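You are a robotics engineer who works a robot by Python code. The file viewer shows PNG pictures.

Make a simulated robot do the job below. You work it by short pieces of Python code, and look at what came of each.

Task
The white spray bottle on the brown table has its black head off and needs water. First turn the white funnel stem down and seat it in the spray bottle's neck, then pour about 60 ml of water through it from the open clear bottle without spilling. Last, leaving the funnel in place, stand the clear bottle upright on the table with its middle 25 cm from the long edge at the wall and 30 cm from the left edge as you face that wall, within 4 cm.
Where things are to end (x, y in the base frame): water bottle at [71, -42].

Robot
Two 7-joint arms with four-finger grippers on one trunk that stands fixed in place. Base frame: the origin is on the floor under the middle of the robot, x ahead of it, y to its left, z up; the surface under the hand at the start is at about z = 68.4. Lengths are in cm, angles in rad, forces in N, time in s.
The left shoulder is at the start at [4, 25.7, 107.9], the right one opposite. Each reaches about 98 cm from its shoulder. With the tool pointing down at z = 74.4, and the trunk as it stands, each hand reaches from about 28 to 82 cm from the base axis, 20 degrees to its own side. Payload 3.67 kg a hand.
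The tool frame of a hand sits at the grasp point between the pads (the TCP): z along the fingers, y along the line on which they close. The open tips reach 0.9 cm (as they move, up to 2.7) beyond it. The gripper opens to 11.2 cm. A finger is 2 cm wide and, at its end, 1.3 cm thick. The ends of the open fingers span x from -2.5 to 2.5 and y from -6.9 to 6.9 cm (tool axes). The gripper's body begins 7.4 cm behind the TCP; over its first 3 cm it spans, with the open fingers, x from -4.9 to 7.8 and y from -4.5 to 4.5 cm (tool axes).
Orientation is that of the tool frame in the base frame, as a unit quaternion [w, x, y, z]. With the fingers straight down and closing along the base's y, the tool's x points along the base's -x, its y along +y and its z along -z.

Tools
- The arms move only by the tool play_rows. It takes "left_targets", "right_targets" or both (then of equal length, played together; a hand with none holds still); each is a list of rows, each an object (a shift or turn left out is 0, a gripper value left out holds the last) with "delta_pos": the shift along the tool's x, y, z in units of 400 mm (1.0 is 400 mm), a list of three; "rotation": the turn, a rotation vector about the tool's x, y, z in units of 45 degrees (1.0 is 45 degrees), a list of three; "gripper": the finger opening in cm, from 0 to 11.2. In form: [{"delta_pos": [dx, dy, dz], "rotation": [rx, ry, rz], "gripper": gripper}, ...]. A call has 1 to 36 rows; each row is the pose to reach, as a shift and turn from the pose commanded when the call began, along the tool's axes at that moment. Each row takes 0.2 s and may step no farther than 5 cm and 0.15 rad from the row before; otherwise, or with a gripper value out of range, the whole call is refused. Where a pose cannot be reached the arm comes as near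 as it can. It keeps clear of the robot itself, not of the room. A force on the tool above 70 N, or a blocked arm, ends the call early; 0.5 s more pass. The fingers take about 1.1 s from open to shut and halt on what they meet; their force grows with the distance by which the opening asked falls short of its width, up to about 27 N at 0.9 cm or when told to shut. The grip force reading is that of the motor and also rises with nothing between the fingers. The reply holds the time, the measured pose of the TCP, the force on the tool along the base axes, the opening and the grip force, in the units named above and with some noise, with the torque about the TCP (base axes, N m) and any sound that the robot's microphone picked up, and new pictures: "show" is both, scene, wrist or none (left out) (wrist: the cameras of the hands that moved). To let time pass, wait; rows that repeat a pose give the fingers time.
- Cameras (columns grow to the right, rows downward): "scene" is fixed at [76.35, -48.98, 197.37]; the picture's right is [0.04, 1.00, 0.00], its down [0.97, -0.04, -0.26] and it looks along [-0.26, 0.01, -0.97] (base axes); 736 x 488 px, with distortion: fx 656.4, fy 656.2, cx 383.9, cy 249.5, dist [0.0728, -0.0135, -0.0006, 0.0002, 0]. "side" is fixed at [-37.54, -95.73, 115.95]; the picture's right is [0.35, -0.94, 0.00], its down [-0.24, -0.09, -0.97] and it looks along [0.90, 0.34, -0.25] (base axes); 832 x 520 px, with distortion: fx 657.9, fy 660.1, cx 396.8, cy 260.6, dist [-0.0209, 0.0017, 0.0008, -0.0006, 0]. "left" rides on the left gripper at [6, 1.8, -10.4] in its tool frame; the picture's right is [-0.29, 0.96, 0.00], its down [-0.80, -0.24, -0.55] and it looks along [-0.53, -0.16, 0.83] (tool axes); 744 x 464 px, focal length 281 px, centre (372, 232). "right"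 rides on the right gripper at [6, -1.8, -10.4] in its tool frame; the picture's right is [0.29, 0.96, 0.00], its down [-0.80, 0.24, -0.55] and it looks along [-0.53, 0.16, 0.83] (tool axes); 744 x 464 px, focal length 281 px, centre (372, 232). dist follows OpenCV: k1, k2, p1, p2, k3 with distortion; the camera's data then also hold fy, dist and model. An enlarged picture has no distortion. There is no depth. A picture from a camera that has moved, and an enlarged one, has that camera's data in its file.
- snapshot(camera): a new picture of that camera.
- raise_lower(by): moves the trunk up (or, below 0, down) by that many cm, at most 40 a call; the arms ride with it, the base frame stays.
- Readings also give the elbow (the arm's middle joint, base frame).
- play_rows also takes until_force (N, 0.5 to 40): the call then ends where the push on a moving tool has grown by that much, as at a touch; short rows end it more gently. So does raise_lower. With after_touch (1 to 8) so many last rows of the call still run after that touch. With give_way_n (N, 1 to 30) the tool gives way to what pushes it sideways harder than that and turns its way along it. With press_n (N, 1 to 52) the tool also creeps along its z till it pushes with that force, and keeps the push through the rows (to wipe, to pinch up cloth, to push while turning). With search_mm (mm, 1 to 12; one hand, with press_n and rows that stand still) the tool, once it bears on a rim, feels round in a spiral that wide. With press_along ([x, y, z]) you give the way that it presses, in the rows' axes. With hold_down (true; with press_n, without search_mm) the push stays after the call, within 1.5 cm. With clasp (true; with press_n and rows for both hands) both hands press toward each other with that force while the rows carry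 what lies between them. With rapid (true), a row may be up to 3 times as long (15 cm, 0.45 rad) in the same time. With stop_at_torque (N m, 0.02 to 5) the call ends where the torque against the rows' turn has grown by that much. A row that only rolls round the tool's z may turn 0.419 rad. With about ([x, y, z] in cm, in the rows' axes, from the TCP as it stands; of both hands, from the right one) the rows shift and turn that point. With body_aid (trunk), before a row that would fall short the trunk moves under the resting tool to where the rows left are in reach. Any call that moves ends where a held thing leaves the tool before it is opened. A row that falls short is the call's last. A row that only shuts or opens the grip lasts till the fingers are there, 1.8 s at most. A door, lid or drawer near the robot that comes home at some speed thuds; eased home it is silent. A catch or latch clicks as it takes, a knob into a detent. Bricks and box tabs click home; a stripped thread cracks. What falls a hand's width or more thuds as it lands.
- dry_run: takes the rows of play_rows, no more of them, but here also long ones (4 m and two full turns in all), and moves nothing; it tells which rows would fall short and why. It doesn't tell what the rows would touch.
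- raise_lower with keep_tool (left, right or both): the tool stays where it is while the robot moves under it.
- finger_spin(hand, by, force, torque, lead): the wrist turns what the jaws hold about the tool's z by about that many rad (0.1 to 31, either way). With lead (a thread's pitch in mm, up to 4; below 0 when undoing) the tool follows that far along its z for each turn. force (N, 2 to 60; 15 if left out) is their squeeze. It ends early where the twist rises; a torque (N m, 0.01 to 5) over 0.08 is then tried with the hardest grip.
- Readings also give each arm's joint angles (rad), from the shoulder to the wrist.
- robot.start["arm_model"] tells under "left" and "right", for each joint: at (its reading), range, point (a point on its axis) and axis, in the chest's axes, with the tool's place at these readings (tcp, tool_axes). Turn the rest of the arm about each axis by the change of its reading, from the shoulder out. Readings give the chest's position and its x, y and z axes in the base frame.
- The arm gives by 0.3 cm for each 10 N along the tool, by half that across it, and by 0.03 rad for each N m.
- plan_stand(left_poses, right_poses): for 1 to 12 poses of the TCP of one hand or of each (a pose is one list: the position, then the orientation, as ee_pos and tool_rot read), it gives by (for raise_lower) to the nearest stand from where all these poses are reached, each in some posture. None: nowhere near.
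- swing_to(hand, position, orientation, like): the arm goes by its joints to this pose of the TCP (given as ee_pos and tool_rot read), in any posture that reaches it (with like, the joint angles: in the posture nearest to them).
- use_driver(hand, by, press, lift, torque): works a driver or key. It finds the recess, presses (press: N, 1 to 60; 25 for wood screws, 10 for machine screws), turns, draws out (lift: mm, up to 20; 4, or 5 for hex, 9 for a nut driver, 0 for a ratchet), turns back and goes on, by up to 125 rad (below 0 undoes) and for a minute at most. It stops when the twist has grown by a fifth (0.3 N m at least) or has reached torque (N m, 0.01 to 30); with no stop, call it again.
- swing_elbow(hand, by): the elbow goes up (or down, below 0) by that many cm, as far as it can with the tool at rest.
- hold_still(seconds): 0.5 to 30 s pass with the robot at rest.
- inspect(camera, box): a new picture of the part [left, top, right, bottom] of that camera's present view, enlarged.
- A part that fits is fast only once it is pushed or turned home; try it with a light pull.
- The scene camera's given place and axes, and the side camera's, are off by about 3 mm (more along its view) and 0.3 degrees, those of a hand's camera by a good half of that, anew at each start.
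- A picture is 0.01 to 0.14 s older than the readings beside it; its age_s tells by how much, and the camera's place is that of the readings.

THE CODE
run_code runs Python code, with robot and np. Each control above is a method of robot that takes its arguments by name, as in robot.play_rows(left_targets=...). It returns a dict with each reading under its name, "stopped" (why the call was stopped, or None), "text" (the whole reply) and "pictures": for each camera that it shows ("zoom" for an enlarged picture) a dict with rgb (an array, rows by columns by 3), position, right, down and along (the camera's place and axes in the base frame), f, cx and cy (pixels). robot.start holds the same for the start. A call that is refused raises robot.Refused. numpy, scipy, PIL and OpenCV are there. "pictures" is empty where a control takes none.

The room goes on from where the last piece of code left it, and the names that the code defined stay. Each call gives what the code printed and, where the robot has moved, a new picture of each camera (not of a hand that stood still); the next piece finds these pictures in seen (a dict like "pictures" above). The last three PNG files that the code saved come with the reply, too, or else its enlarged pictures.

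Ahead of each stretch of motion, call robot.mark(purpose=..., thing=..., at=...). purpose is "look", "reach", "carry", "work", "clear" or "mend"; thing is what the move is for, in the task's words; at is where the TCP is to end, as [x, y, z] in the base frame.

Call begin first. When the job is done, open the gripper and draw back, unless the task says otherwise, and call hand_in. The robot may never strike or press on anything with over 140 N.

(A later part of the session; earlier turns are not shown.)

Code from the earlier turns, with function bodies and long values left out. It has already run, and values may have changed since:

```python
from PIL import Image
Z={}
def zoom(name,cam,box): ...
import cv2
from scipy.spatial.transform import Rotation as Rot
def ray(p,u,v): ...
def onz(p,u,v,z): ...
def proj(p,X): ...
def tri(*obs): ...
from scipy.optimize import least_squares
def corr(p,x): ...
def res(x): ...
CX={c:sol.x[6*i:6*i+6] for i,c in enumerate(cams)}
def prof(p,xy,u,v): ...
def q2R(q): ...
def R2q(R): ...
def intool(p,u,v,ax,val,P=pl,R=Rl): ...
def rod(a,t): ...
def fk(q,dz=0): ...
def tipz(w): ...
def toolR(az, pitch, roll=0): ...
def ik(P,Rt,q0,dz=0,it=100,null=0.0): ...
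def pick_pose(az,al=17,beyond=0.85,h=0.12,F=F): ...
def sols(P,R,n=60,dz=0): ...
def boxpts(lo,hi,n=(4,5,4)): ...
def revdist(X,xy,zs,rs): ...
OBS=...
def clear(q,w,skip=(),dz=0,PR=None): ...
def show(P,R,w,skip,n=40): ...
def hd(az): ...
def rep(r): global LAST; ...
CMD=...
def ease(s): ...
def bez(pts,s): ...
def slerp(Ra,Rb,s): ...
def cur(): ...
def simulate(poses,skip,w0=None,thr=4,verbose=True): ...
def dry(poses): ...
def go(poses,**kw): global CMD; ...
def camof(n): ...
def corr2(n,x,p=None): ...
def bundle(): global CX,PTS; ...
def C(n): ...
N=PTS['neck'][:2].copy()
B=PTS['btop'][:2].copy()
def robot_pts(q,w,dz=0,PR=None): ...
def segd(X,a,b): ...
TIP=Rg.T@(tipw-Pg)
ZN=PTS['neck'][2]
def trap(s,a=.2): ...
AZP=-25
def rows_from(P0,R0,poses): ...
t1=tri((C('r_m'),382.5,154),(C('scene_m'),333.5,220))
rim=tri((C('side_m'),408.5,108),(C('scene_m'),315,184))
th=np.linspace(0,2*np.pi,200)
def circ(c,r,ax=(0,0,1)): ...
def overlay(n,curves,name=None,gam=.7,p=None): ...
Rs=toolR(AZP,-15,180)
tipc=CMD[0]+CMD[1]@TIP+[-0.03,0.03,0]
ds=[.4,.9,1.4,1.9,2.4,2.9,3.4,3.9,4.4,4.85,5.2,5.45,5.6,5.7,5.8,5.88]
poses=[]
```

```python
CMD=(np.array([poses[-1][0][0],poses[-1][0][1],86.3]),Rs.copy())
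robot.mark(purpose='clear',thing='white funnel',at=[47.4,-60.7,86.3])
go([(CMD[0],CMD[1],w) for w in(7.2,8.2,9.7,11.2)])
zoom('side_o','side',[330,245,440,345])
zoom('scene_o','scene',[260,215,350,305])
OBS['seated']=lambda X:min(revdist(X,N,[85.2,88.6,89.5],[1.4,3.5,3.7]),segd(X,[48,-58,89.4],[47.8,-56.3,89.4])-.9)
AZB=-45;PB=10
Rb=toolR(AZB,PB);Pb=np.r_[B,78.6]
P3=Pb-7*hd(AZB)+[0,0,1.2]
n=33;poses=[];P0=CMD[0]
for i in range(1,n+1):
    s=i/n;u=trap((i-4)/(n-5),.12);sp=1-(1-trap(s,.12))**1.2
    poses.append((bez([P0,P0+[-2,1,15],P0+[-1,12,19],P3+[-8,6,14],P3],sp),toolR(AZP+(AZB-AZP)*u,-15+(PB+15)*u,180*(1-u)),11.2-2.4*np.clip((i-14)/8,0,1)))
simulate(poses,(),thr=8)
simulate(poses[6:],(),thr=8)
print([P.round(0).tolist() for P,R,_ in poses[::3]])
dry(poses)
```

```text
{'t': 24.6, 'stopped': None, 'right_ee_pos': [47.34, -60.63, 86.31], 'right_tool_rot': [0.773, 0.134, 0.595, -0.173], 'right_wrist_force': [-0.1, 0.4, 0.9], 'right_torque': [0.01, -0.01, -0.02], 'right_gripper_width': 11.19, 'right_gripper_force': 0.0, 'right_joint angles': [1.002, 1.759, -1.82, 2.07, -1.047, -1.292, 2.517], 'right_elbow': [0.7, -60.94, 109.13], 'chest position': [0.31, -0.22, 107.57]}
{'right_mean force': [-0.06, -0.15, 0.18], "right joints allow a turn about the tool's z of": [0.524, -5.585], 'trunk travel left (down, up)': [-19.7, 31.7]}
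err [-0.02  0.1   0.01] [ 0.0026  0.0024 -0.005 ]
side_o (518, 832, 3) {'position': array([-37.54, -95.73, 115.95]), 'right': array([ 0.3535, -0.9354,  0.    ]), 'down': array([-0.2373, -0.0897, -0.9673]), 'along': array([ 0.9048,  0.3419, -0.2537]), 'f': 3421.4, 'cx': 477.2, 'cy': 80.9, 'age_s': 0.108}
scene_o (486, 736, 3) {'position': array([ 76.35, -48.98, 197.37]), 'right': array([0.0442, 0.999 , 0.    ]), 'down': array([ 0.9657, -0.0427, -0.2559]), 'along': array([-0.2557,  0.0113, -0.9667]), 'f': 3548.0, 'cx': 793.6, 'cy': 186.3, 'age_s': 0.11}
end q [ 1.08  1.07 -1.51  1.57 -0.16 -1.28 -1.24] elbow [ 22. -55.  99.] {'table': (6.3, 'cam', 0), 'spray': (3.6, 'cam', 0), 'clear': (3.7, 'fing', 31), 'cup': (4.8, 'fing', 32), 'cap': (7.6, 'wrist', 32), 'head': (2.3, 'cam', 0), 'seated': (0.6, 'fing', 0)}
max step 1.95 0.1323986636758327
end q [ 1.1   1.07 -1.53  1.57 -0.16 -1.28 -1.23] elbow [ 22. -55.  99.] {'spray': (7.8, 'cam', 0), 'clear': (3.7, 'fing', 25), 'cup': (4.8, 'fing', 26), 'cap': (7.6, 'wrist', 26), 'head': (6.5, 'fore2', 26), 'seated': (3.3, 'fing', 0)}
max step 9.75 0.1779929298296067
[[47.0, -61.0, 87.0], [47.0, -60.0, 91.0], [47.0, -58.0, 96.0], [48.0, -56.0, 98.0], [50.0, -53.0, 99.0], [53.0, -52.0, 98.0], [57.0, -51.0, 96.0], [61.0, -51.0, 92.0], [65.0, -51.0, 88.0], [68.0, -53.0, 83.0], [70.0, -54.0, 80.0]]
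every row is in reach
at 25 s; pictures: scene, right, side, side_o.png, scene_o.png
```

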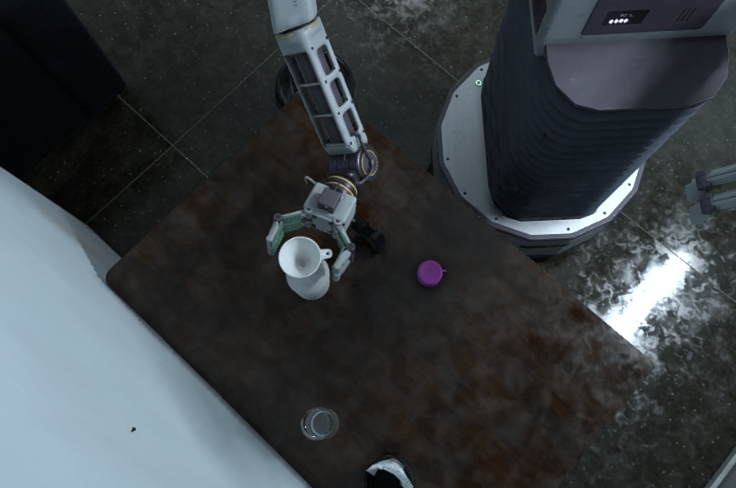

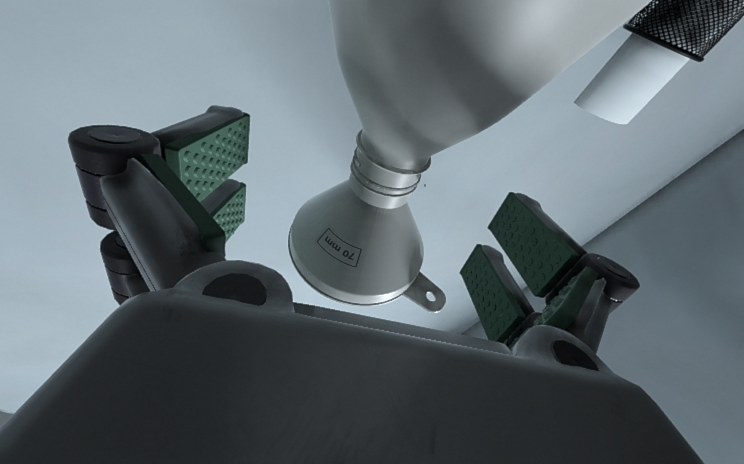

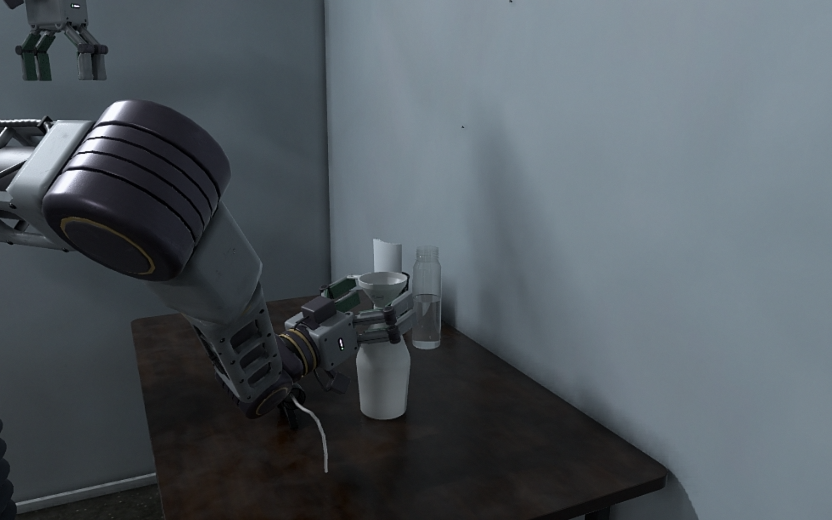

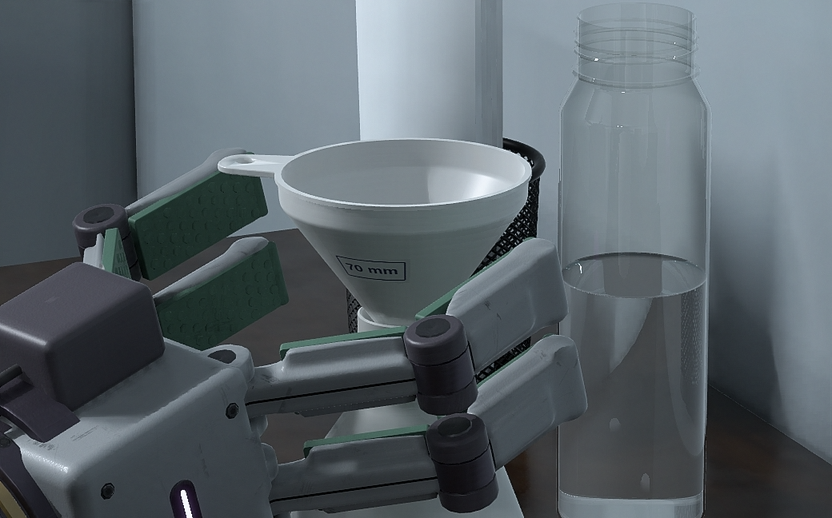

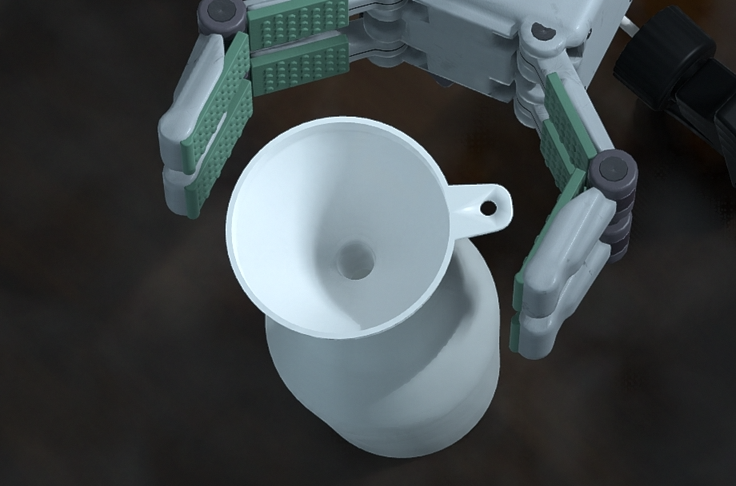

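```python
qq=np.array(LAST['right_joint angles'])
cl=[clear(qq,t[2],tuple(k for k in OBS if k!='seated'),PR=(t[0],t[1]))['seated'] for t in poses];print(cl)
if min(cl)[0]>=.5:
    robot.mark(purpose='reach',thing='clear bottle',at=[float(v) for v in Pb.round(1)])
    go(poses)
    zoom('r_p','right',[220,0,600,330])
    zoom('side_p','side',[395,240,460,355])
    zoom('scene_p','scene',[280,375,380,455])
```

```text
[(0.6, 'fing'), (0.6, 'fing'), (0.8, 'fing'), (1.3, 'fing'), (1.4, 'fing'), (2.4, 'fing'), (3.3, 'fing'), (3.9, 'fing'), (4.3, 'fing'), (4.7, 'fing'), (4.9, 'fing'), (5.1, 'fing'), (5.2, 'fing'), (5.2, 'fing'), (5.3, 'fing'), (5.3, 'fing'), (5.3, 'fing'), (5.4, 'fing'), (5.6, 'fing'), (5.9, 'fing'), (6.3, 'fing'), (7.0, 'body'), (7.5, 'body'), (8.2, 'body'), (8.8, 'body'), (9.5, 'fing'), (10.3, 'body'), (11.1, 'body'), (11.8, 'body'), (12.4, 'body'), (12.8, 'body'), (13.0, 'body'), (13.1, 'body')]
{'t': 31.5, 'stopped': None, 'right_ee_pos': [70.53, -54.05, 79.9], 'right_tool_rot': [0.245, 0.708, -0.295, 0.593], 'right_wrist_force': [0.0, -0.2, 0.2], 'right_torque': [0.03, -0.01, 0.0], 'right_gripper_width': 8.77, 'right_gripper_force': 0.0, 'right_joint angles': [1.066, 1.077, -1.484, 1.588, -0.169, -1.29, -1.248], 'right_elbow': [21.26, -55.03, 98.34], 'chest position': [0.45, -0.22, 107.58]}
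{"right joints allow a turn about the tool's z of": [5.411, -1.92], 'trunk travel left (down, up)': [-19.7, 31.7]}
err [ 0.04 -0.04  0.1 ] [ 0.0042  0.     -0.0017]
r_p (464, 744, 3) {'position': array([ 65.27, -46.38,  87.39]), 'right': array([-0.6433, -0.7124,  0.2807]), 'down': array([-0.6521,  0.3177, -0.6884]), 'along': array([ 0.4012, -0.6258, -0.6688]), 'f': 395.0, 'cx': 318.6, 'cy': 326.2, 'age_s': 0.12}
side_p (518, 832, 3) {'position': array([-37.54, -95.73, 115.95]), 'right': array([ 0.3535, -0.9354,  0.    ]), 'down': array([-0.2373, -0.0897, -0.9673]), 'along': array([ 0.9048,  0.3419, -0.2537]), 'f': 2972.5, 'cx': 277.0, 'cy': 92.9, 'age_s': 0.105}
scene_p (486, 736, 3) {'position': array([ 76.35, -48.98, 197.37]), 'right': array([0.0442, 0.999 , 0.    ]), 'down': array([ 0.9657, -0.0427, -0.2559]), 'along': array([-0.2557,  0.0113, -0.9667]), 'f': 4031.3, 'cx': 697.7, 'cy': -768.1, 'age_s': 0.106}
at 32 s; pictures: scene, right, side, r_p.png, side_p.png, scene_p.png
```

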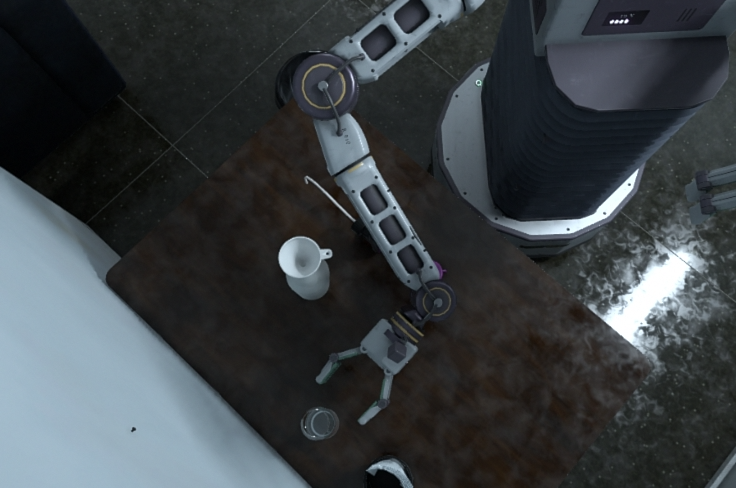

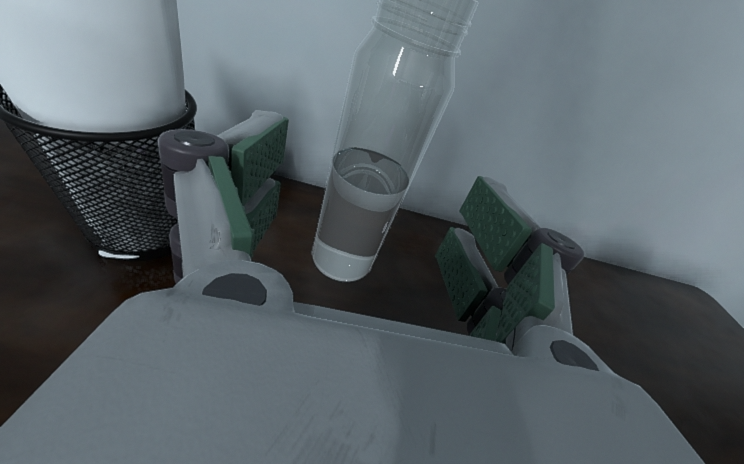

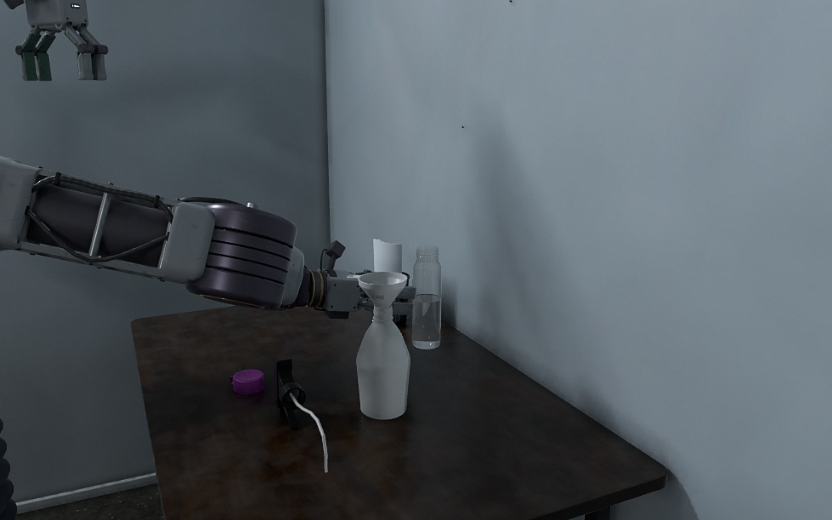

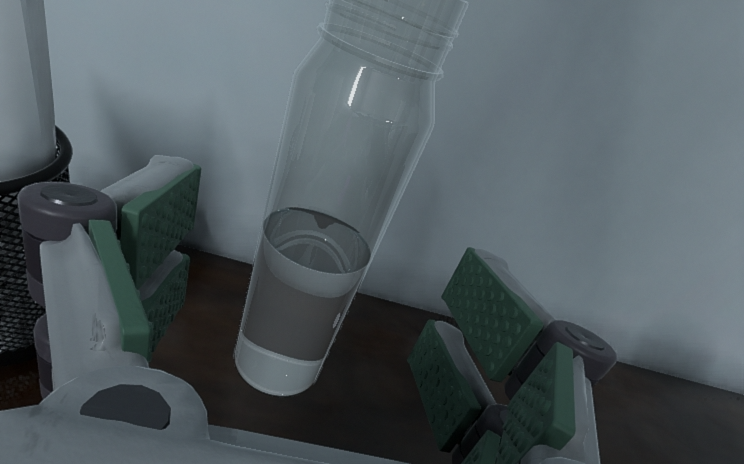

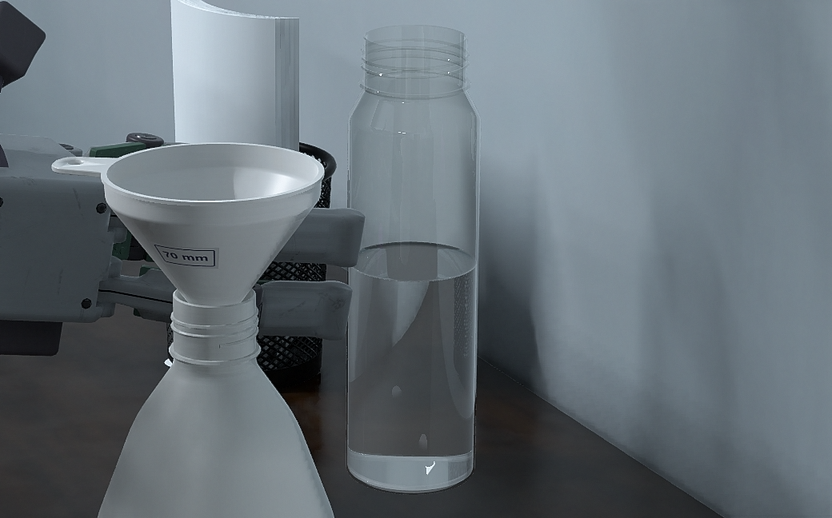

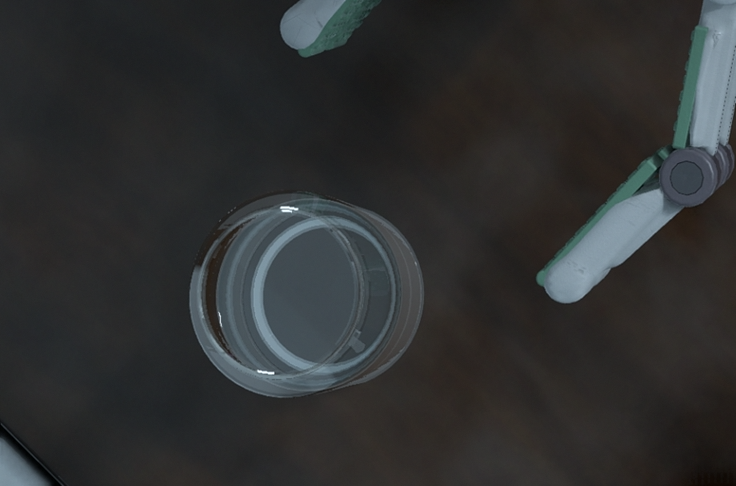

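```python
zoom('r_q','right',[300,135,440,290])
zoom('side_q','side',[400,280,455,355])
zoom('r_r','right',[330,0,500,100])
def stretch(n,lo=1,hi=99.7,sc=1,box=None):
    im=Z[n]['rgb'].astype(float)
    if box: im=im[box[1]:box[3],box[0]:box[2]]
    a,b=np.percentile(im,[lo,hi]);im=np.clip((im-a)/(b-a),0,1)*255
    im=cv2.resize(im.astype(np.uint8),None,fx=sc,fy=sc,interpolation=cv2.INTER_CUBIC)
    Image.fromarray(im).save(n+'.png')
stretch('r_q',sc=2,box=[170,0,520,464]);stretch('side_q',sc=2,box=[290,20,530,500]);stretch('r_r')
```

```text
r_q (464, 744, 3) {'position': array([ 65.27, -46.38,  87.39]), 'right': array([-0.6433, -0.7124,  0.2807]), 'down': array([-0.6521,  0.3177, -0.6884]), 'along': array([ 0.4012, -0.6258, -0.6688]), 'f': 841.0, 'cx': 378.0, 'cy': 290.4, 'age_s': 0.12}
side_q (518, 832, 3) {'position': array([-37.54, -95.73, 115.95]), 'right': array([ 0.3535, -0.9354,  0.    ]), 'down': array([-0.2373, -0.0897, -0.9673]), 'along': array([ 0.9048,  0.3419, -0.2537]), 'f': 4556.6, 'cx': 202.9, 'cy': -133.9, 'age_s': 0.105}
r_r (464, 744, 3) {'position': array([ 65.27, -46.38,  87.39]), 'right': array([-0.6433, -0.7124,  0.2807]), 'down': array([-0.6521,  0.3177, -0.6884]), 'along': array([ 0.4012, -0.6258, -0.6688]), 'f': 1229.5, 'cx': 183.8, 'cy': 1015.3, 'age_s': 0.12}
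at 32 s; pictures: r_q.png, side_q.png, r_r.png
```

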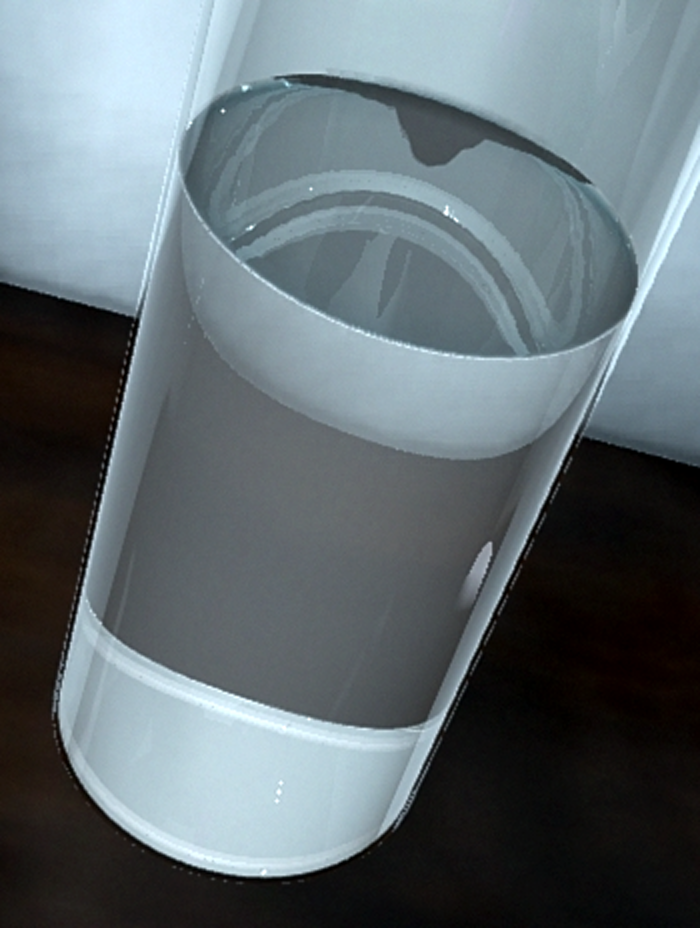

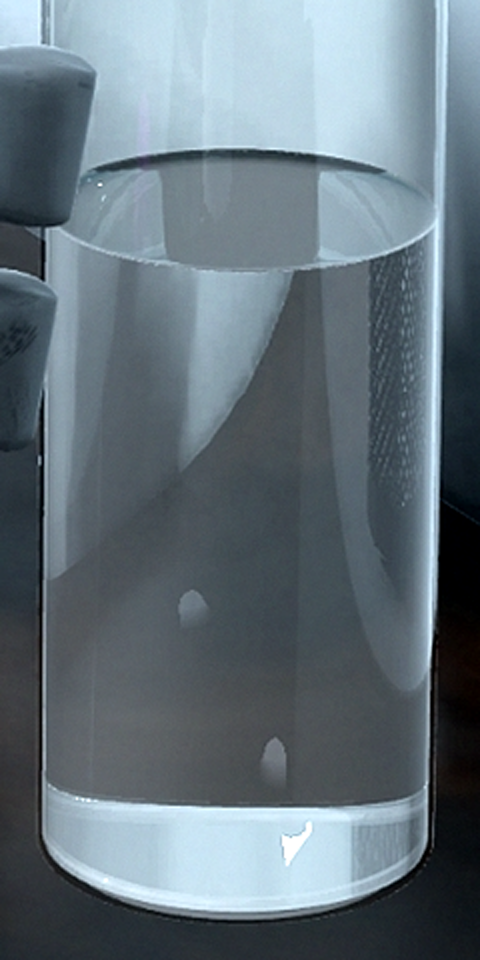

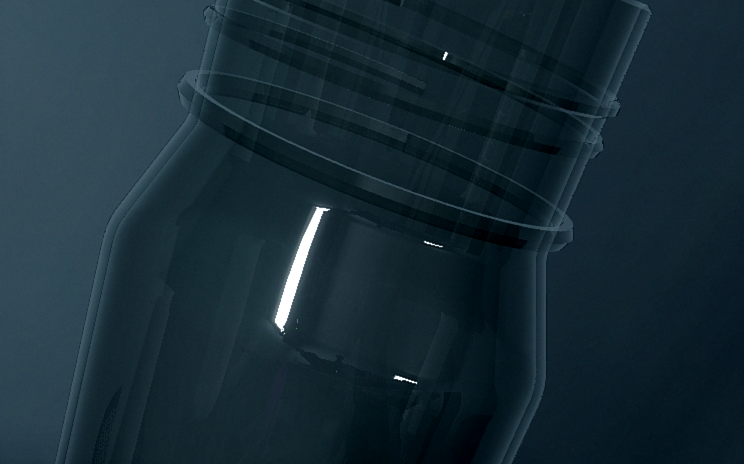

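```python
wp=[(181,160),(200,115),(250,83),(330,73),(450,100),(560,158),(620,220),(638,280),(610,330),(540,355),(450,352),(350,323),(260,273),(200,210)]
wp=[(170+u/2,v/2) for u,v in wp]
sp_=[(240,148),(240,269),(436,212),(120,162),(360,163),(120,257),(360,256)];sp_=[(290+u/2,20+v/2) for u,v in sp_]
def fitcirc(sets,x0):
    def f(x): return np.array([np.linalg.norm(onz(p,u,v,x[2])[:2]-x[:2])-x[3] for p,L in sets for u,v in L])
    s=least_squares(f,x0);return s.x.round(3),np.abs(s.fun).max().round(3)
W0,e=fitcirc([(C('r_q'),wp),(C('side_q'),sp_)],[75.4,-59,77.8,2.6]);print(W0,e)
B=W0[:2].copy()
def prof2(p,xy,u,v):
    o,d=ray(p,u,v);t=np.dot(np.array(xy)-o[:2],d[:2])/np.dot(d[:2],d[:2]);X=o+t*d
    return round(float(np.linalg.norm(X[:2]-xy)),2),round(float(X[2]),2)
for uv in [(651,10),(640,8),(573,230),(548,252),(535,252),(546,380),(534,378),(190,115),(201,118),(107,222),(118,225),(57,450),(68,450),(515,455),(505,455)]: print(uv,prof2(C('r_r'),B,*uv))
for uv in [(364,35),(465,36),(349,122),(480,125),(346,463),(475,467)]: print(uv,prof2(C('side_p'),B,*uv))
p=C('side_q');dv=B-p['position'][:2];dv/=np.linalg.norm(dv)
for v,rr in[(924,2.6),(917,2.5)]: print(prof2(p,B-rr*dv,290+120,20+v/2))
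# funnel rim
FR,e=fitcirc([(C('side_p'),[(101,172),(325,171),(213,143),(213,202)]),(C('scene_o'),[(226,227),(340,116),(340,338),(421,149),(260,306),(421,306)])],[48.1,-61.1,89.4,3.6]);print(FR,e)
```

```text
[ 75.255 -59.172  77.867   2.605] 0.226
(651, 10) (2.07, 87.34)
(640, 8) (1.96, 87.32)
(573, 230) (2.24, 85.48)
(548, 252) (2.09, 85.21)
(535, 252) (1.95, 85.16)
(546, 380) (2.65, 84.09)
(534, 378) (2.51, 84.06)
(190, 115) (2.07, 85.19)
(201, 118) (1.95, 85.2)
(107, 222) (2.69, 84.01)
(118, 225) (2.56, 84.01)
(57, 450) (2.71, 81.44)
(68, 450) (2.57, 81.48)
(515, 455) (2.69, 83.24)
(505, 455) (2.58, 83.19)
(364, 35) (2.2, 87.56)
(465, 36) (1.94, 87.57)
(349, 122) (2.79, 83.86)
(480, 125) (2.62, 83.81)
(346, 463) (2.81, 68.81)
(475, 467) (2.68, 68.74)
(0.02, 68.46)
(0.02, 68.52)
[ 48.142 -61.052  89.283   3.562] 0.133
at 32 s; pictures: none, as the robot has not moved
```

```python
def fitc2(p,L,z):
    s=least_squares(lambda x:np.array([np.linalg.norm(onz(p,u,v,z)[:2]-x[:2])-x[2] for u,v in L]),[75.4,-59,2.6]);return s.x.round(3),np.abs(s.fun).max().round(3)
for z in(77.6,77.7,77.8,77.9): print(z,fitc2(C('r_q'),wp,z),fitc2(C('side_q'),sp_,z))
print(fitc2(C('scene_p'),[(203,290),(368,292),(286,208),(286,374)],87.5))
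ZT=68.35
HH=np.linspace(.15,19.15,761);RI=np.interp(HH,[.15,.25,.5,15.6,16.85,19.15],[2.3,2.5,2.6,2.6,1.96,1.96])
def vol_below(theta,c):
    # water where h*cos - s*sin <= c (s toward the low side)
    t=np.radians(theta);s0=np.clip((HH*np.cos(t)-c)/np.sin(t)/RI,-1,1)
    return np.trapz(RI**2*(np.arccos(s0)-s0*np.sqrt(1-s0**2)),HH) if hasattr(np,'trapz') else np.trapezoid(RI**2*(np.arccos(s0)-s0*np.sqrt(1-s0**2)),HH)
def Vmax(theta,head=0):
    t=np.radians(theta);return vol_below(theta,19.15*np.cos(t)-1.96*np.sin(t)+head)
print('V0',vol_below(.01,77.78-ZT))
for t in np.arange(76,89,1.): print(t,[round(Vmax(t,h),1) for h in(0,.1,.2,.3,.5)])
```

```text
77.6 (array([ 75.57 , -59.559,   2.659]), np.float64(0.051)) (array([ 75.977, -58.81 ,   2.685]), np.float64(0.083))
77.7 (array([ 75.463, -59.424,   2.632]), np.float64(0.051)) (array([ 75.681, -58.906,   2.678]), np.float64(0.082))
77.8 (array([ 75.357, -59.289,   2.604]), np.float64(0.05)) (array([ 75.386, -59.002,   2.671]), np.float64(0.082))
77.9 (array([ 75.25 , -59.153,   2.577]), np.float64(0.05)) (array([ 75.09 , -59.098,   2.664]), np.float64(0.082))
(array([ 75.361, -58.871,   2.147]), np.float64(0.029))
V0 196.72562875990496
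76.0 [np.float64(227.6), np.float64(235.2), np.float64(242.6), np.float64(249.9), np.float64(264.0)]
77.0 [np.float64(214.4), np.float64(222.5), np.float64(230.5), np.float64(238.3), np.float64(253.5)]
78.0 [np.float64(200.0), np.float64(208.3), np.float64(216.7), np.float64(225.0), np.float64(241.4)]
79.0 [np.float64(184.8), np.float64(193.3), np.float64(201.9), np.float64(210.5), np.float64(227.7)]
80.0 [np.float64(169.1), np.float64(177.8), np.float64(186.5), np.float64(195.3), np.float64(212.9)]
81.0 [np.float64(153.3), np.float64(161.9), np.float64(170.7), np.float64(179.6), np.float64(197.4)]
82.0 [np.float64(137.3), np.float64(145.9), np.float64(154.7), np.float64(163.5), np.float64(181.5)]
83.0 [np.float64(121.4), np.float64(129.9), np.float64(138.6), np.float64(147.4), np.float64(165.4)]
84.0 [np.float64(105.6), np.float64(114.0), np.float64(122.6), np.float64(131.3), np.float64(149.2)]
85.0 [np.float64(90.3), np.float64(98.4), np.float64(106.8), np.float64(115.4), np.float64(133.0)]
86.0 [np.float64(75.3), np.float64(83.2), np.float64(91.3), np.float64(99.7), np.float64(117.1)]
87.0 [np.float64(61.0), np.float64(68.6), np.float64(76.4), np.float64(84.5), np.float64(101.4)]
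88.0 [np.float64(47.5), np.float64(54.6), np.float64(62.1), np.float64(69.9), np.float64(86.2)]
at 32 s; pictures: none, as the robot has not moved
```

```python
MC=np.stack([[0.2876,0.9578,0.0],[-0.7978,0.2396,-0.5533],[-0.5299,0.1591,0.8330]],1)
U_,_,V_=np.linalg.svd(MC);MC=U_@V_;PCAM=np.array([6,-1.8,-10.4])
def toolcam(p):
    q=dict(p);q['position']=PCAM;q['right'],q['down'],q['along']=MC.T
    return corr2('r_',CX['right'],q)
def tool_of(p):
    M=np.stack([p['right'],p['down'],p['along']],1);R=M@MC.T;return np.array(p['position'])-R@PCAM,R
Pt,Rt=tool_of(Z['r_q']);bt=Rt.T@(np.array([75.357,-59.289,77.8])-Pt);print(Pt,bt,CMD[0]+CMD[1]@bt)
Bh=(CMD[0]+CMD[1]@bt)[:2]
B=.75*Bh+.25*np.array([75.39,-58.97]);print(B)
Pb=np.r_[B,78.6]
n=6
poses=[(CMD[0]+(Pb-CMD[0])*ease(s),Rb,8.8-1.6*s) for s in np.arange(1,n+1)/n]+[(Pb,Rb,w) for w in(6.4,5.8,5.3,4.6,4.6)]
simulate(poses,(('clear','fing'),),thr=5)
if abs(bt[1])<.6:
    robot.mark(purpose='reach',thing='clear bottle',at=[float(v) for v in Pb.round(1)])
    go(poses)
    zoom('r_s','right',[220,0,600,330])
    zoom('side_s2','side',[395,240,460,355])
    zoom('scene_s','scene',[280,375,380,455])
```

```text
[ 70.48667891 -54.13959509  79.64675323] [-0.56798607  0.18815235  7.29975708] [ 75.36863864 -59.15743413  77.9730534 ]
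[ 75.37397898 -59.11057559]
end q [ 1.09  0.98 -1.48  1.3  -0.17 -1.1  -1.24] elbow [ 24. -53.  98.] {'clear': (4.0, 'body', 5), 'cup': (4.1, 'fing', 4), 'seated': (2.5, 'fore2', 5)}
max step 1.72 0.0
{'t': 35.0, 'stopped': None, 'right_ee_pos': [75.27, -59.15, 78.63], 'right_tool_rot': [0.247, 0.707, -0.292, 0.595], 'right_wrist_force': [0.3, 0.0, 0.4], 'right_torque': [-0.01, -0.02, -0.02], 'right_gripper_width': 5.36, 'right_gripper_force': 20.0, 'right_joint angles': [1.107, 0.991, -1.508, 1.318, -0.169, -1.105, -1.229], 'right_elbow': [23.67, -53.14, 98.03], 'chest position': [0.47, -0.22, 107.53]}
{'right_mean force': [-0.11, 0.11, 0.41], "right joints allow a turn about the tool's z of": [5.934, -2.094], 'trunk travel left (down, up)': [-19.7, 31.7]}
err [-0.1  -0.04  0.03] [-0.0038 -0.0013  0.0006]
r_s (464, 744, 3) {'position': array([ 70.08, -51.38,  86.18]), 'right': array([-0.6406, -0.7137,  0.2832]), 'down': array([-0.6521,  0.3107, -0.6915]), 'along': array([ 0.4056, -0.6277, -0.6645]), 'f': 395.0, 'cx': 318.6, 'cy': 326.2, 'age_s': 0.105}
side_s2 (518, 832, 3) {'position': array([-37.54, -95.73, 115.95]), 'right': array([ 0.3535, -0.9354,  0.    ]), 'down': array([-0.2373, -0.0897, -0.9673]), 'along': array([ 0.9048,  0.3419, -0.2537]), 'f': 2972.5, 'cx': 277.0, 'cy': 92.9, 'age_s': 0.122}
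scene_s (486, 736, 3) {'position': array([ 76.35, -48.98, 197.37]), 'right': array([0.0442, 0.999 , 0.    ]), 'down': array([ 0.9657, -0.0427, -0.2559]), 'along': array([-0.2557,  0.0113, -0.9667]), 'f': 4031.3, 'cx': 697.7, 'cy': -768.1, 'age_s': 0.124}
at 35 s; pictures: scene, right, side, r_s.png, side_s2.png, scene_s.png
```

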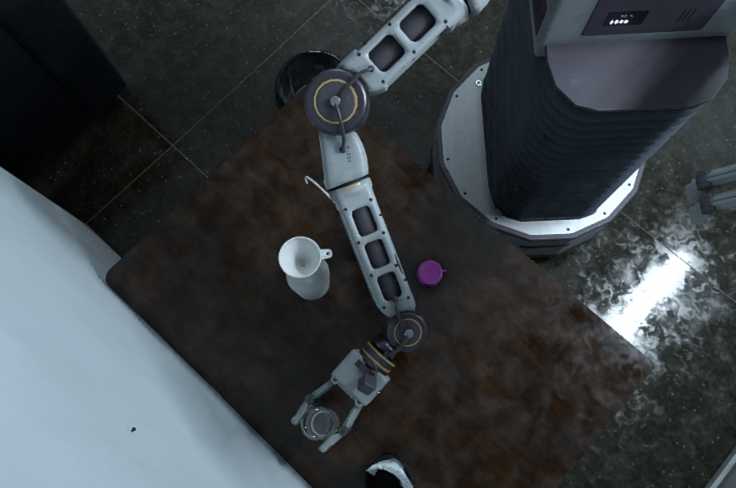

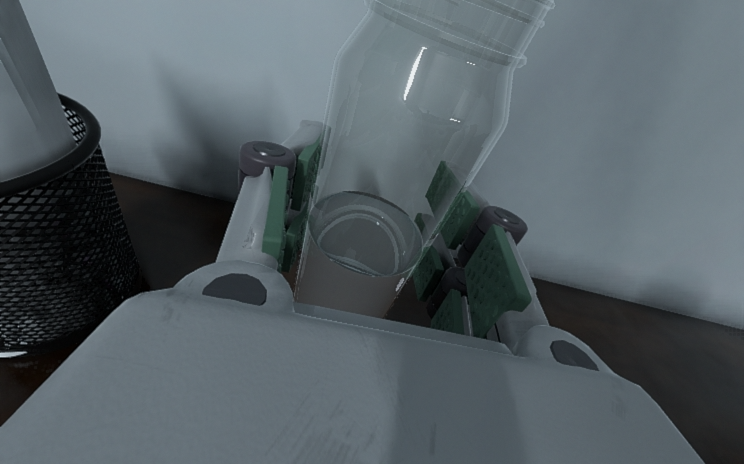

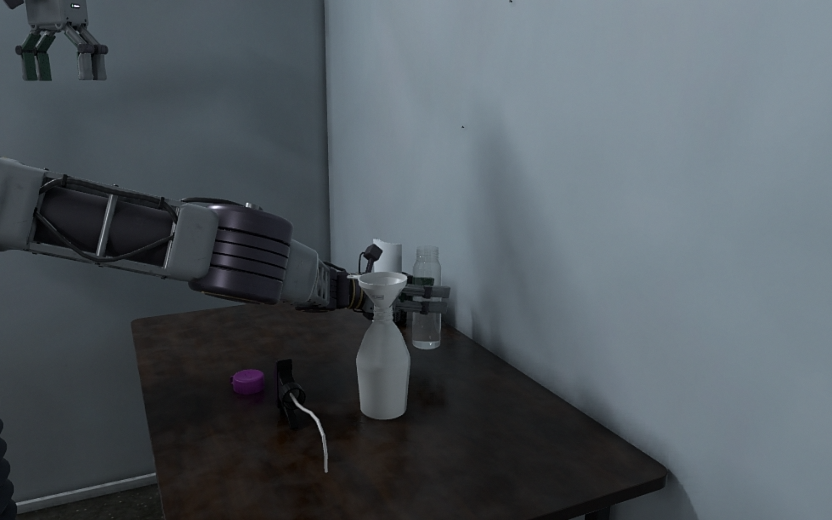

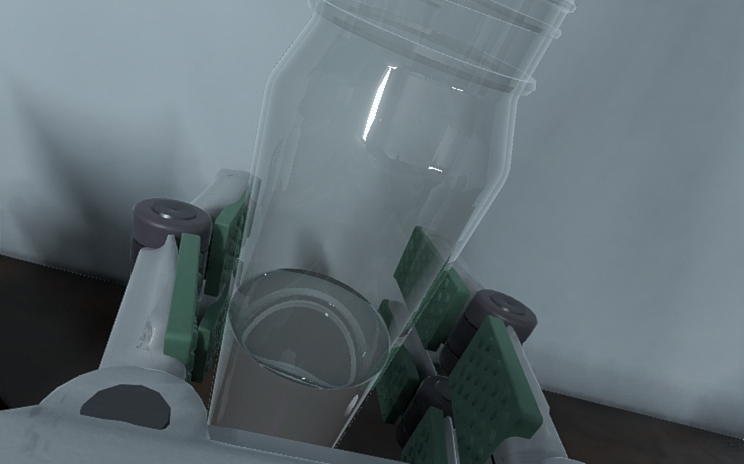

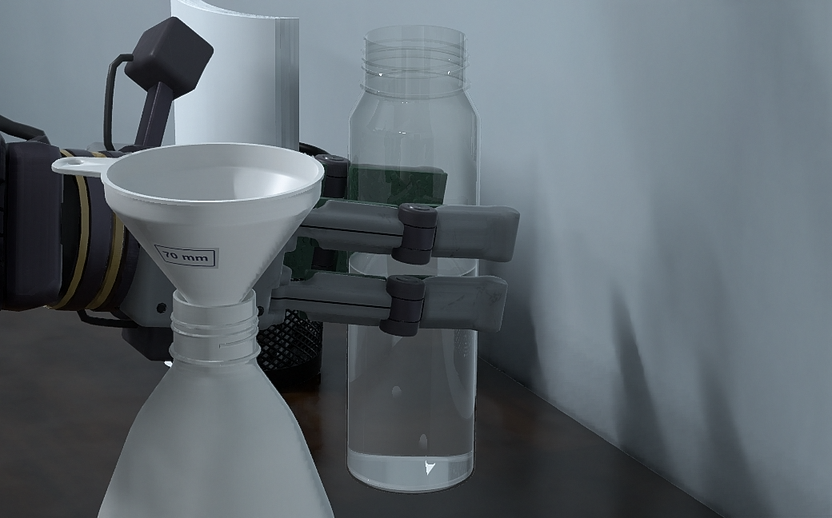

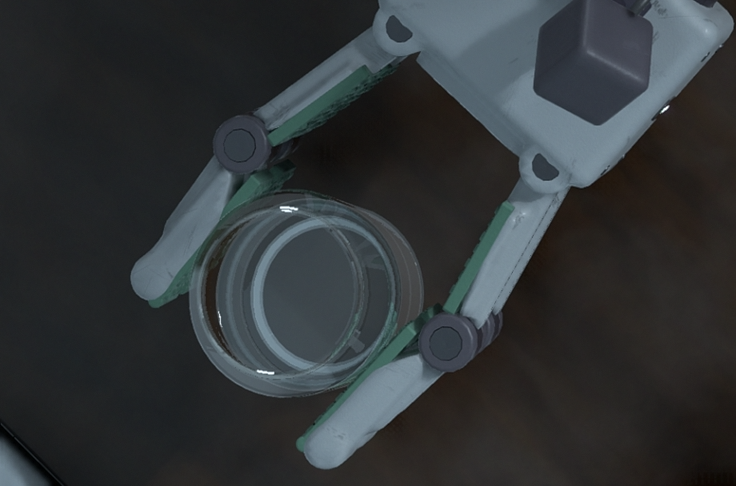

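```python
AB=Rb.T@np.array([0,0,1.]);CB=np.array([0,0,0.05]);HG=78.62-ZT
YB=np.array([0,1.,0]);XB=np.cross(YB,AB)
LIP=CB+AB*(19.15-HG)+1.96*YB
hs=np.r_[0,np.arange(1,16,1.),15.6,16.2,16.85,17.15,17.6,18.3,19.15];ro=np.interp(hs,[0,15.6,16.85,17.15,18.3,19.15],[2.73,2.72,2.1,2.25,2.2,2.08])
BPT=np.array([CB+AB*(h-HG)+r*(np.cos(a)*YB+np.sin(a)*XB) for h,r in zip(hs,ro) for a in np.linspace(0,2*np.pi,24,endpoint=False)])
FC=np.array([48.13,-61.1]);ZR=89.4
OBS['seated']=lambda X:min(revdist(X,FC,[85.2,88.6,ZR],[1.4,3.5,3.62]),min(segd(X,[47.7+e,-57.8,ZR-.1],[47.4+e,-55.8,ZR-.1]) for e in(-.8,-.4,0,.4,.8))-.1)
AZ=-25
def tiltR(az,t): return rod(hd(az),np.radians(t))@toolR(az,PB)
def pour_pose(t,up=None,back=.9,off=np.zeros(3)):
    up=np.interp(t,[70,77,82],[2.7,1.8,1.5]) if up is None else up
    R=tiltR(AZ,t);L=np.r_[FC,ZR+up]+back*hd(AZ+90)+off
    return L-R@LIP,R,None
def held(poses,keys=('seated','spray','cup','head','wall','table','cap')):
    print({k:min((round(float(OBS[k](BPT@t[1].T+t[0])),1),i) for i,t in enumerate(poses)) for k in keys})
Pe,Re,_=pour_pose(70)
n=34;poses=[];P0=CMD[0]
for i in range(1,n+1):
    s=i/n;u=ease(np.clip((i-7)/(n-7),0,1));sp=1-(1-ease(s))**1.4
    poses.append((bez([P0,P0+[-1,1,13],Pe+[7,6,1.5],Pe],sp),tiltR(AZB+(AZ-AZB)*ease(np.clip((i-3)/22,0,1)),70*u),None))
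simulate(poses,('clear',),thr=6);held(poses)
pp=[pour_pose(t) for t in np.arange(70,88,1.)]
held(pp);simulate(poses+pp,('clear',),thr=6)
if dry(poses+[pp[8],pp[-1]]):
    robot.mark(purpose='carry',thing='clear bottle',at=[float(v) for v in Pe.round(1)])
    go(poses)
    zoom('side_t','side',[290,215,430,325])
    zoom('scene_t','scene',[265,220,400,340])
    zoom('l_t','left',[0,150,180,340])
```

```text
end q [ 1.13  1.85 -1.64  2.29 -0.61 -0.83  0.22] elbow [ -2. -60. 110.] {'spray': (4.9, 'fing', 31), 'cup': (5.1, 'fing', 0), 'seated': (1.2, 'fing', 26)}
max step 1.68 0.06978666191330164
{'seated': (0.8, 33), 'spray': (5.6, 32), 'cup': (7.2, 1), 'head': (13.8, 27), 'wall': (6.9, 0), 'table': (0.1, 0), 'cap': (14.0, 23)}
{'seated': (0.6, 6), 'spray': (5.3, 6), 'cup': (22.4, 0), 'head': (13.8, 0), 'wall': (25.9, 17), 'table': (16.5, 0), 'cap': (15.3, 0)}
end q [ 1.18  1.87 -1.68  2.3  -0.67 -0.83  0.54] elbow [ -3. -60. 110.] {'spray': (4.9, 'fing', 31), 'cup': (5.1, 'fing', 0), 'seated': (1.2, 'fing', 26)}
max step 1.68 0.06978666191330164
every row is in reach
{'t': 42.3, 'stopped': None, 'right_ee_pos': [52.39, -52.04, 90.9], 'right_tool_rot': [-0.315, 0.535, -0.494, 0.609], 'right_wrist_force': [-0.1, 1.2, -2.4], 'right_torque': [-0.11, 0.02, 0.01], 'right_gripper_width': 5.36, 'right_gripper_force': 20.5, 'right_joint angles': [1.127, 1.855, -1.635, 2.302, -0.607, -0.834, 0.211], 'right_elbow': [-2.38, -60.33, 110.32], 'chest position': [0.33, -0.2, 107.62]}
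{"right joints allow a turn about the tool's z of": [3.491, -3.316], 'trunk travel left (down, up)': [-19.7, 31.7]}
err [ 0.12  0.06 -0.01] [-0.0034  0.0017  0.0041]
side_t (518, 832, 3) {'position': array([-37.54, -95.73, 115.95]), 'right': array([ 0.3535, -0.9354,  0.    ]), 'down': array([-0.2373, -0.0897, -0.9673]), 'along': array([ 0.9048,  0.3419, -0.2537]), 'f': 3108.4, 'cx': 589.9, 'cy': 214.9, 'age_s': 0.102}
scene_t (486, 736, 3) {'position': array([ 76.35, -48.98, 197.37]), 'right': array([0.0442, 0.999 , 0.    ]), 'down': array([ 0.9657, -0.0427, -0.2559]), 'along': array([-0.2557,  0.0113, -0.9667]), 'f': 2662.8, 'cx': 575.8, 'cy': 119.6, 'age_s': 0.135}
l_t (464, 744, 3) {'position': array([ 44.72,  -0.18, 128.91]), 'right': array([0.2874, 0.9578, 0.0027]), 'down': array([ 0.7976, -0.241 ,  0.553 ]), 'along': array([ 0.5303, -0.1567, -0.8333]), 'f': 686.1, 'cx': 908.5, 'cy': 200.3, 'age_s': 0.135}
at 43 s; pictures: scene, right, side, side_t.png, scene_t.png, l_t.png
```

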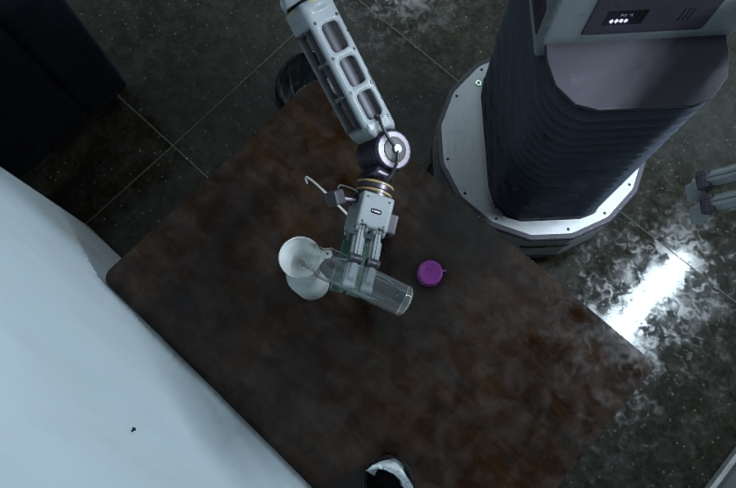

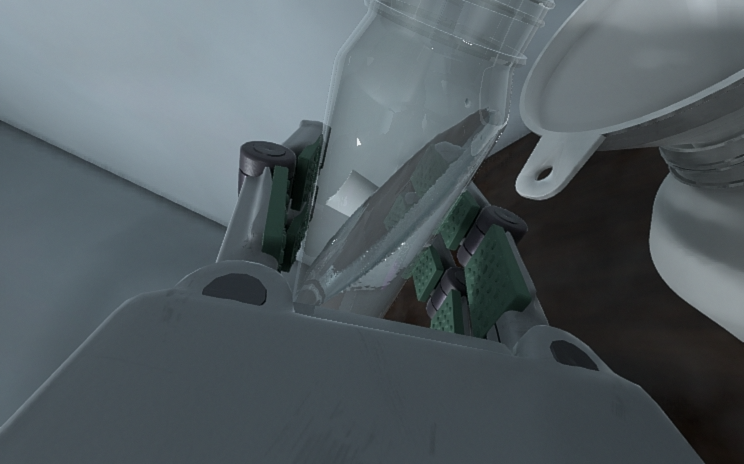

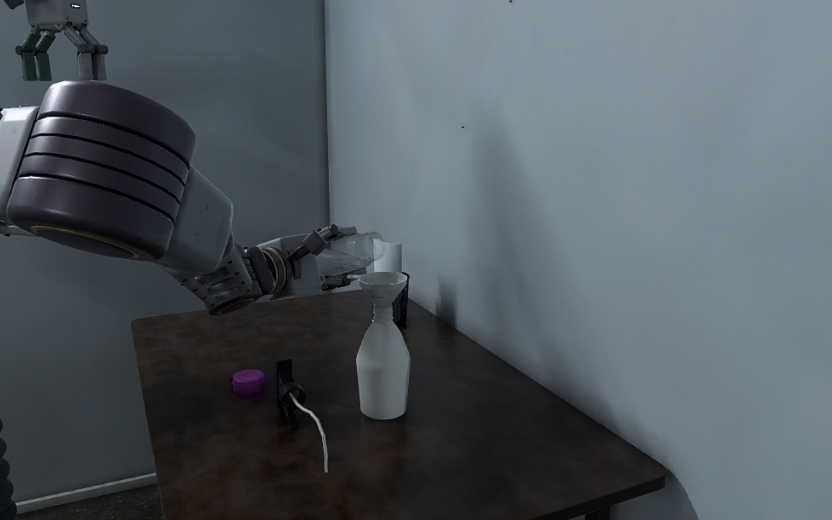

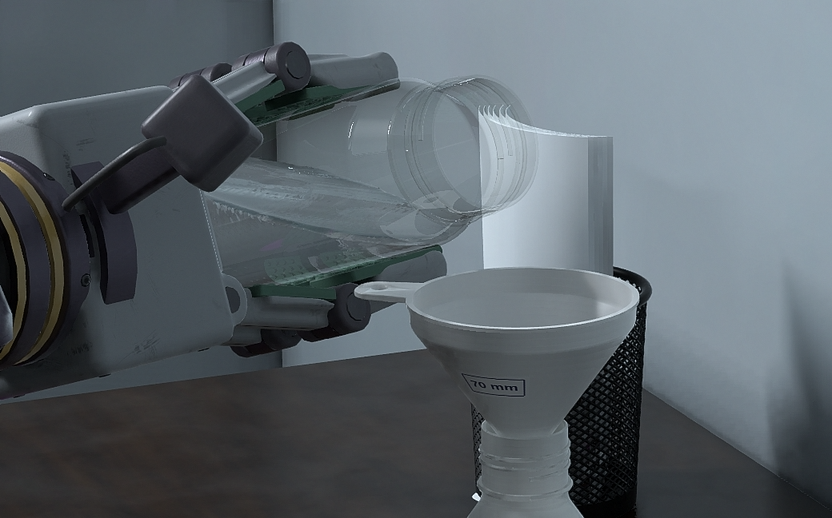

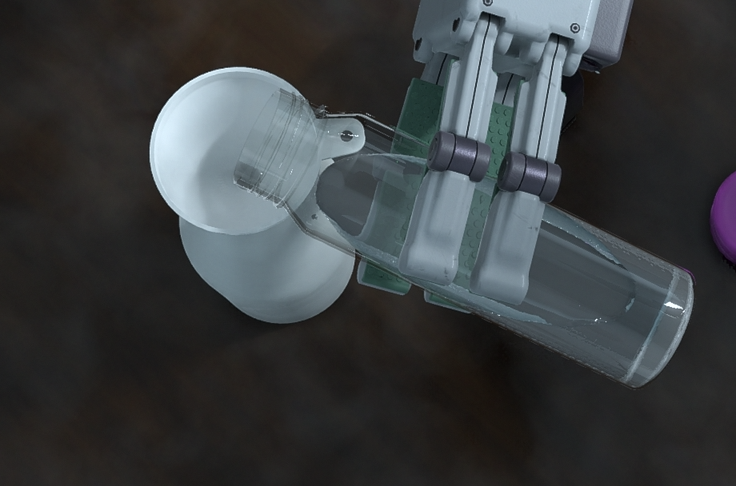

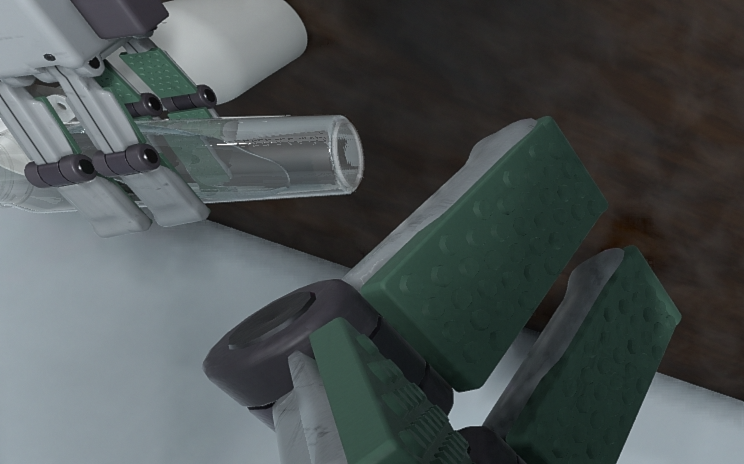

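```python
from scipy.optimize import brentq
def tilt_of(R): return np.degrees(np.arccos((R@AB)[2]))
def waterline(P,R,V):
    t=tilt_of(R);c=brentq(lambda c:vol_below(max(t,.01),c)-V,-3,20);a=R@AB
    s=np.array([0,0,-1.])+a*a[2];s/=np.linalg.norm(s);l=np.cross(a,s);base=P+R@(CB-AB*HG)
    tt=np.radians(t);s0=(HH*np.cos(tt)-c)/np.sin(tt);ok=np.abs(s0)<RI;w=np.sqrt(RI[ok]**2-s0[ok]**2)
    M=base+HH[ok,None]*a+s0[ok,None]*s
    return np.vstack([M+w[:,None]*l,(M-w[:,None]*l)[::-1]])
def bcirc(P,R): return [circ(P+R@(CB+AB*(h-HG)),r,R@AB) for h,r in[(19.15,2.07),(17.15,2.25),(.4,2.72)]]
zoom('r_u','right',[270,0,620,330])
zoom('scene_u','scene',[295,235,425,325])
zoom('side_u','side',[310,222,415,295])
P,R=CMD
for n in('scene_u','side_u'): overlay(n,bcirc(P,R)+[waterline(P,R,197)[::2]])
def handcam(n,P,R):
    q=toolcam(Z[n]);q['position']=P+R@q['position']
    for k in('right','down','along'): q[k]=R@q[k]
    return q
overlay('r_u',bcirc(P,R)+[waterline(P,R,197)[::2],circ(np.r_[FC,ZR],3.6)],p=handcam('r_u',P,R))
```

```text
r_u (464, 744, 3) {'position': array([ 41.29, -54.27,  95.27]), 'right': array([-0.2053, -0.5634, -0.8003]), 'down': array([-0.3831,  0.7987, -0.464 ]), 'along': array([ 0.9006,  0.2113, -0.3798]), 'f': 395.0, 'cx': 269.4, 'cy': 326.2, 'age_s': 0.116}
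scene_u (486, 736, 3) {'position': array([ 76.35, -48.98, 197.37]), 'right': array([0.0442, 0.999 , 0.    ]), 'down': array([ 0.9657, -0.0427, -0.2559]), 'along': array([-0.2557,  0.0113, -0.9667]), 'f': 3551.2, 'cx': 496.8, 'cy': 78.1, 'age_s': 0.135}
side_u (518, 832, 3) {'position': array([-37.54, -95.73, 115.95]), 'right': array([ 0.3535, -0.9354,  0.    ]), 'down': array([-0.2373, -0.0897, -0.9673]), 'along': array([ 0.9048,  0.3419, -0.2537]), 'f': 4684.4, 'cx': 660.3, 'cy': 274.2, 'age_s': 0.134}
at 43 s; pictures: scene_u.png, side_u.png, r_u.png
```

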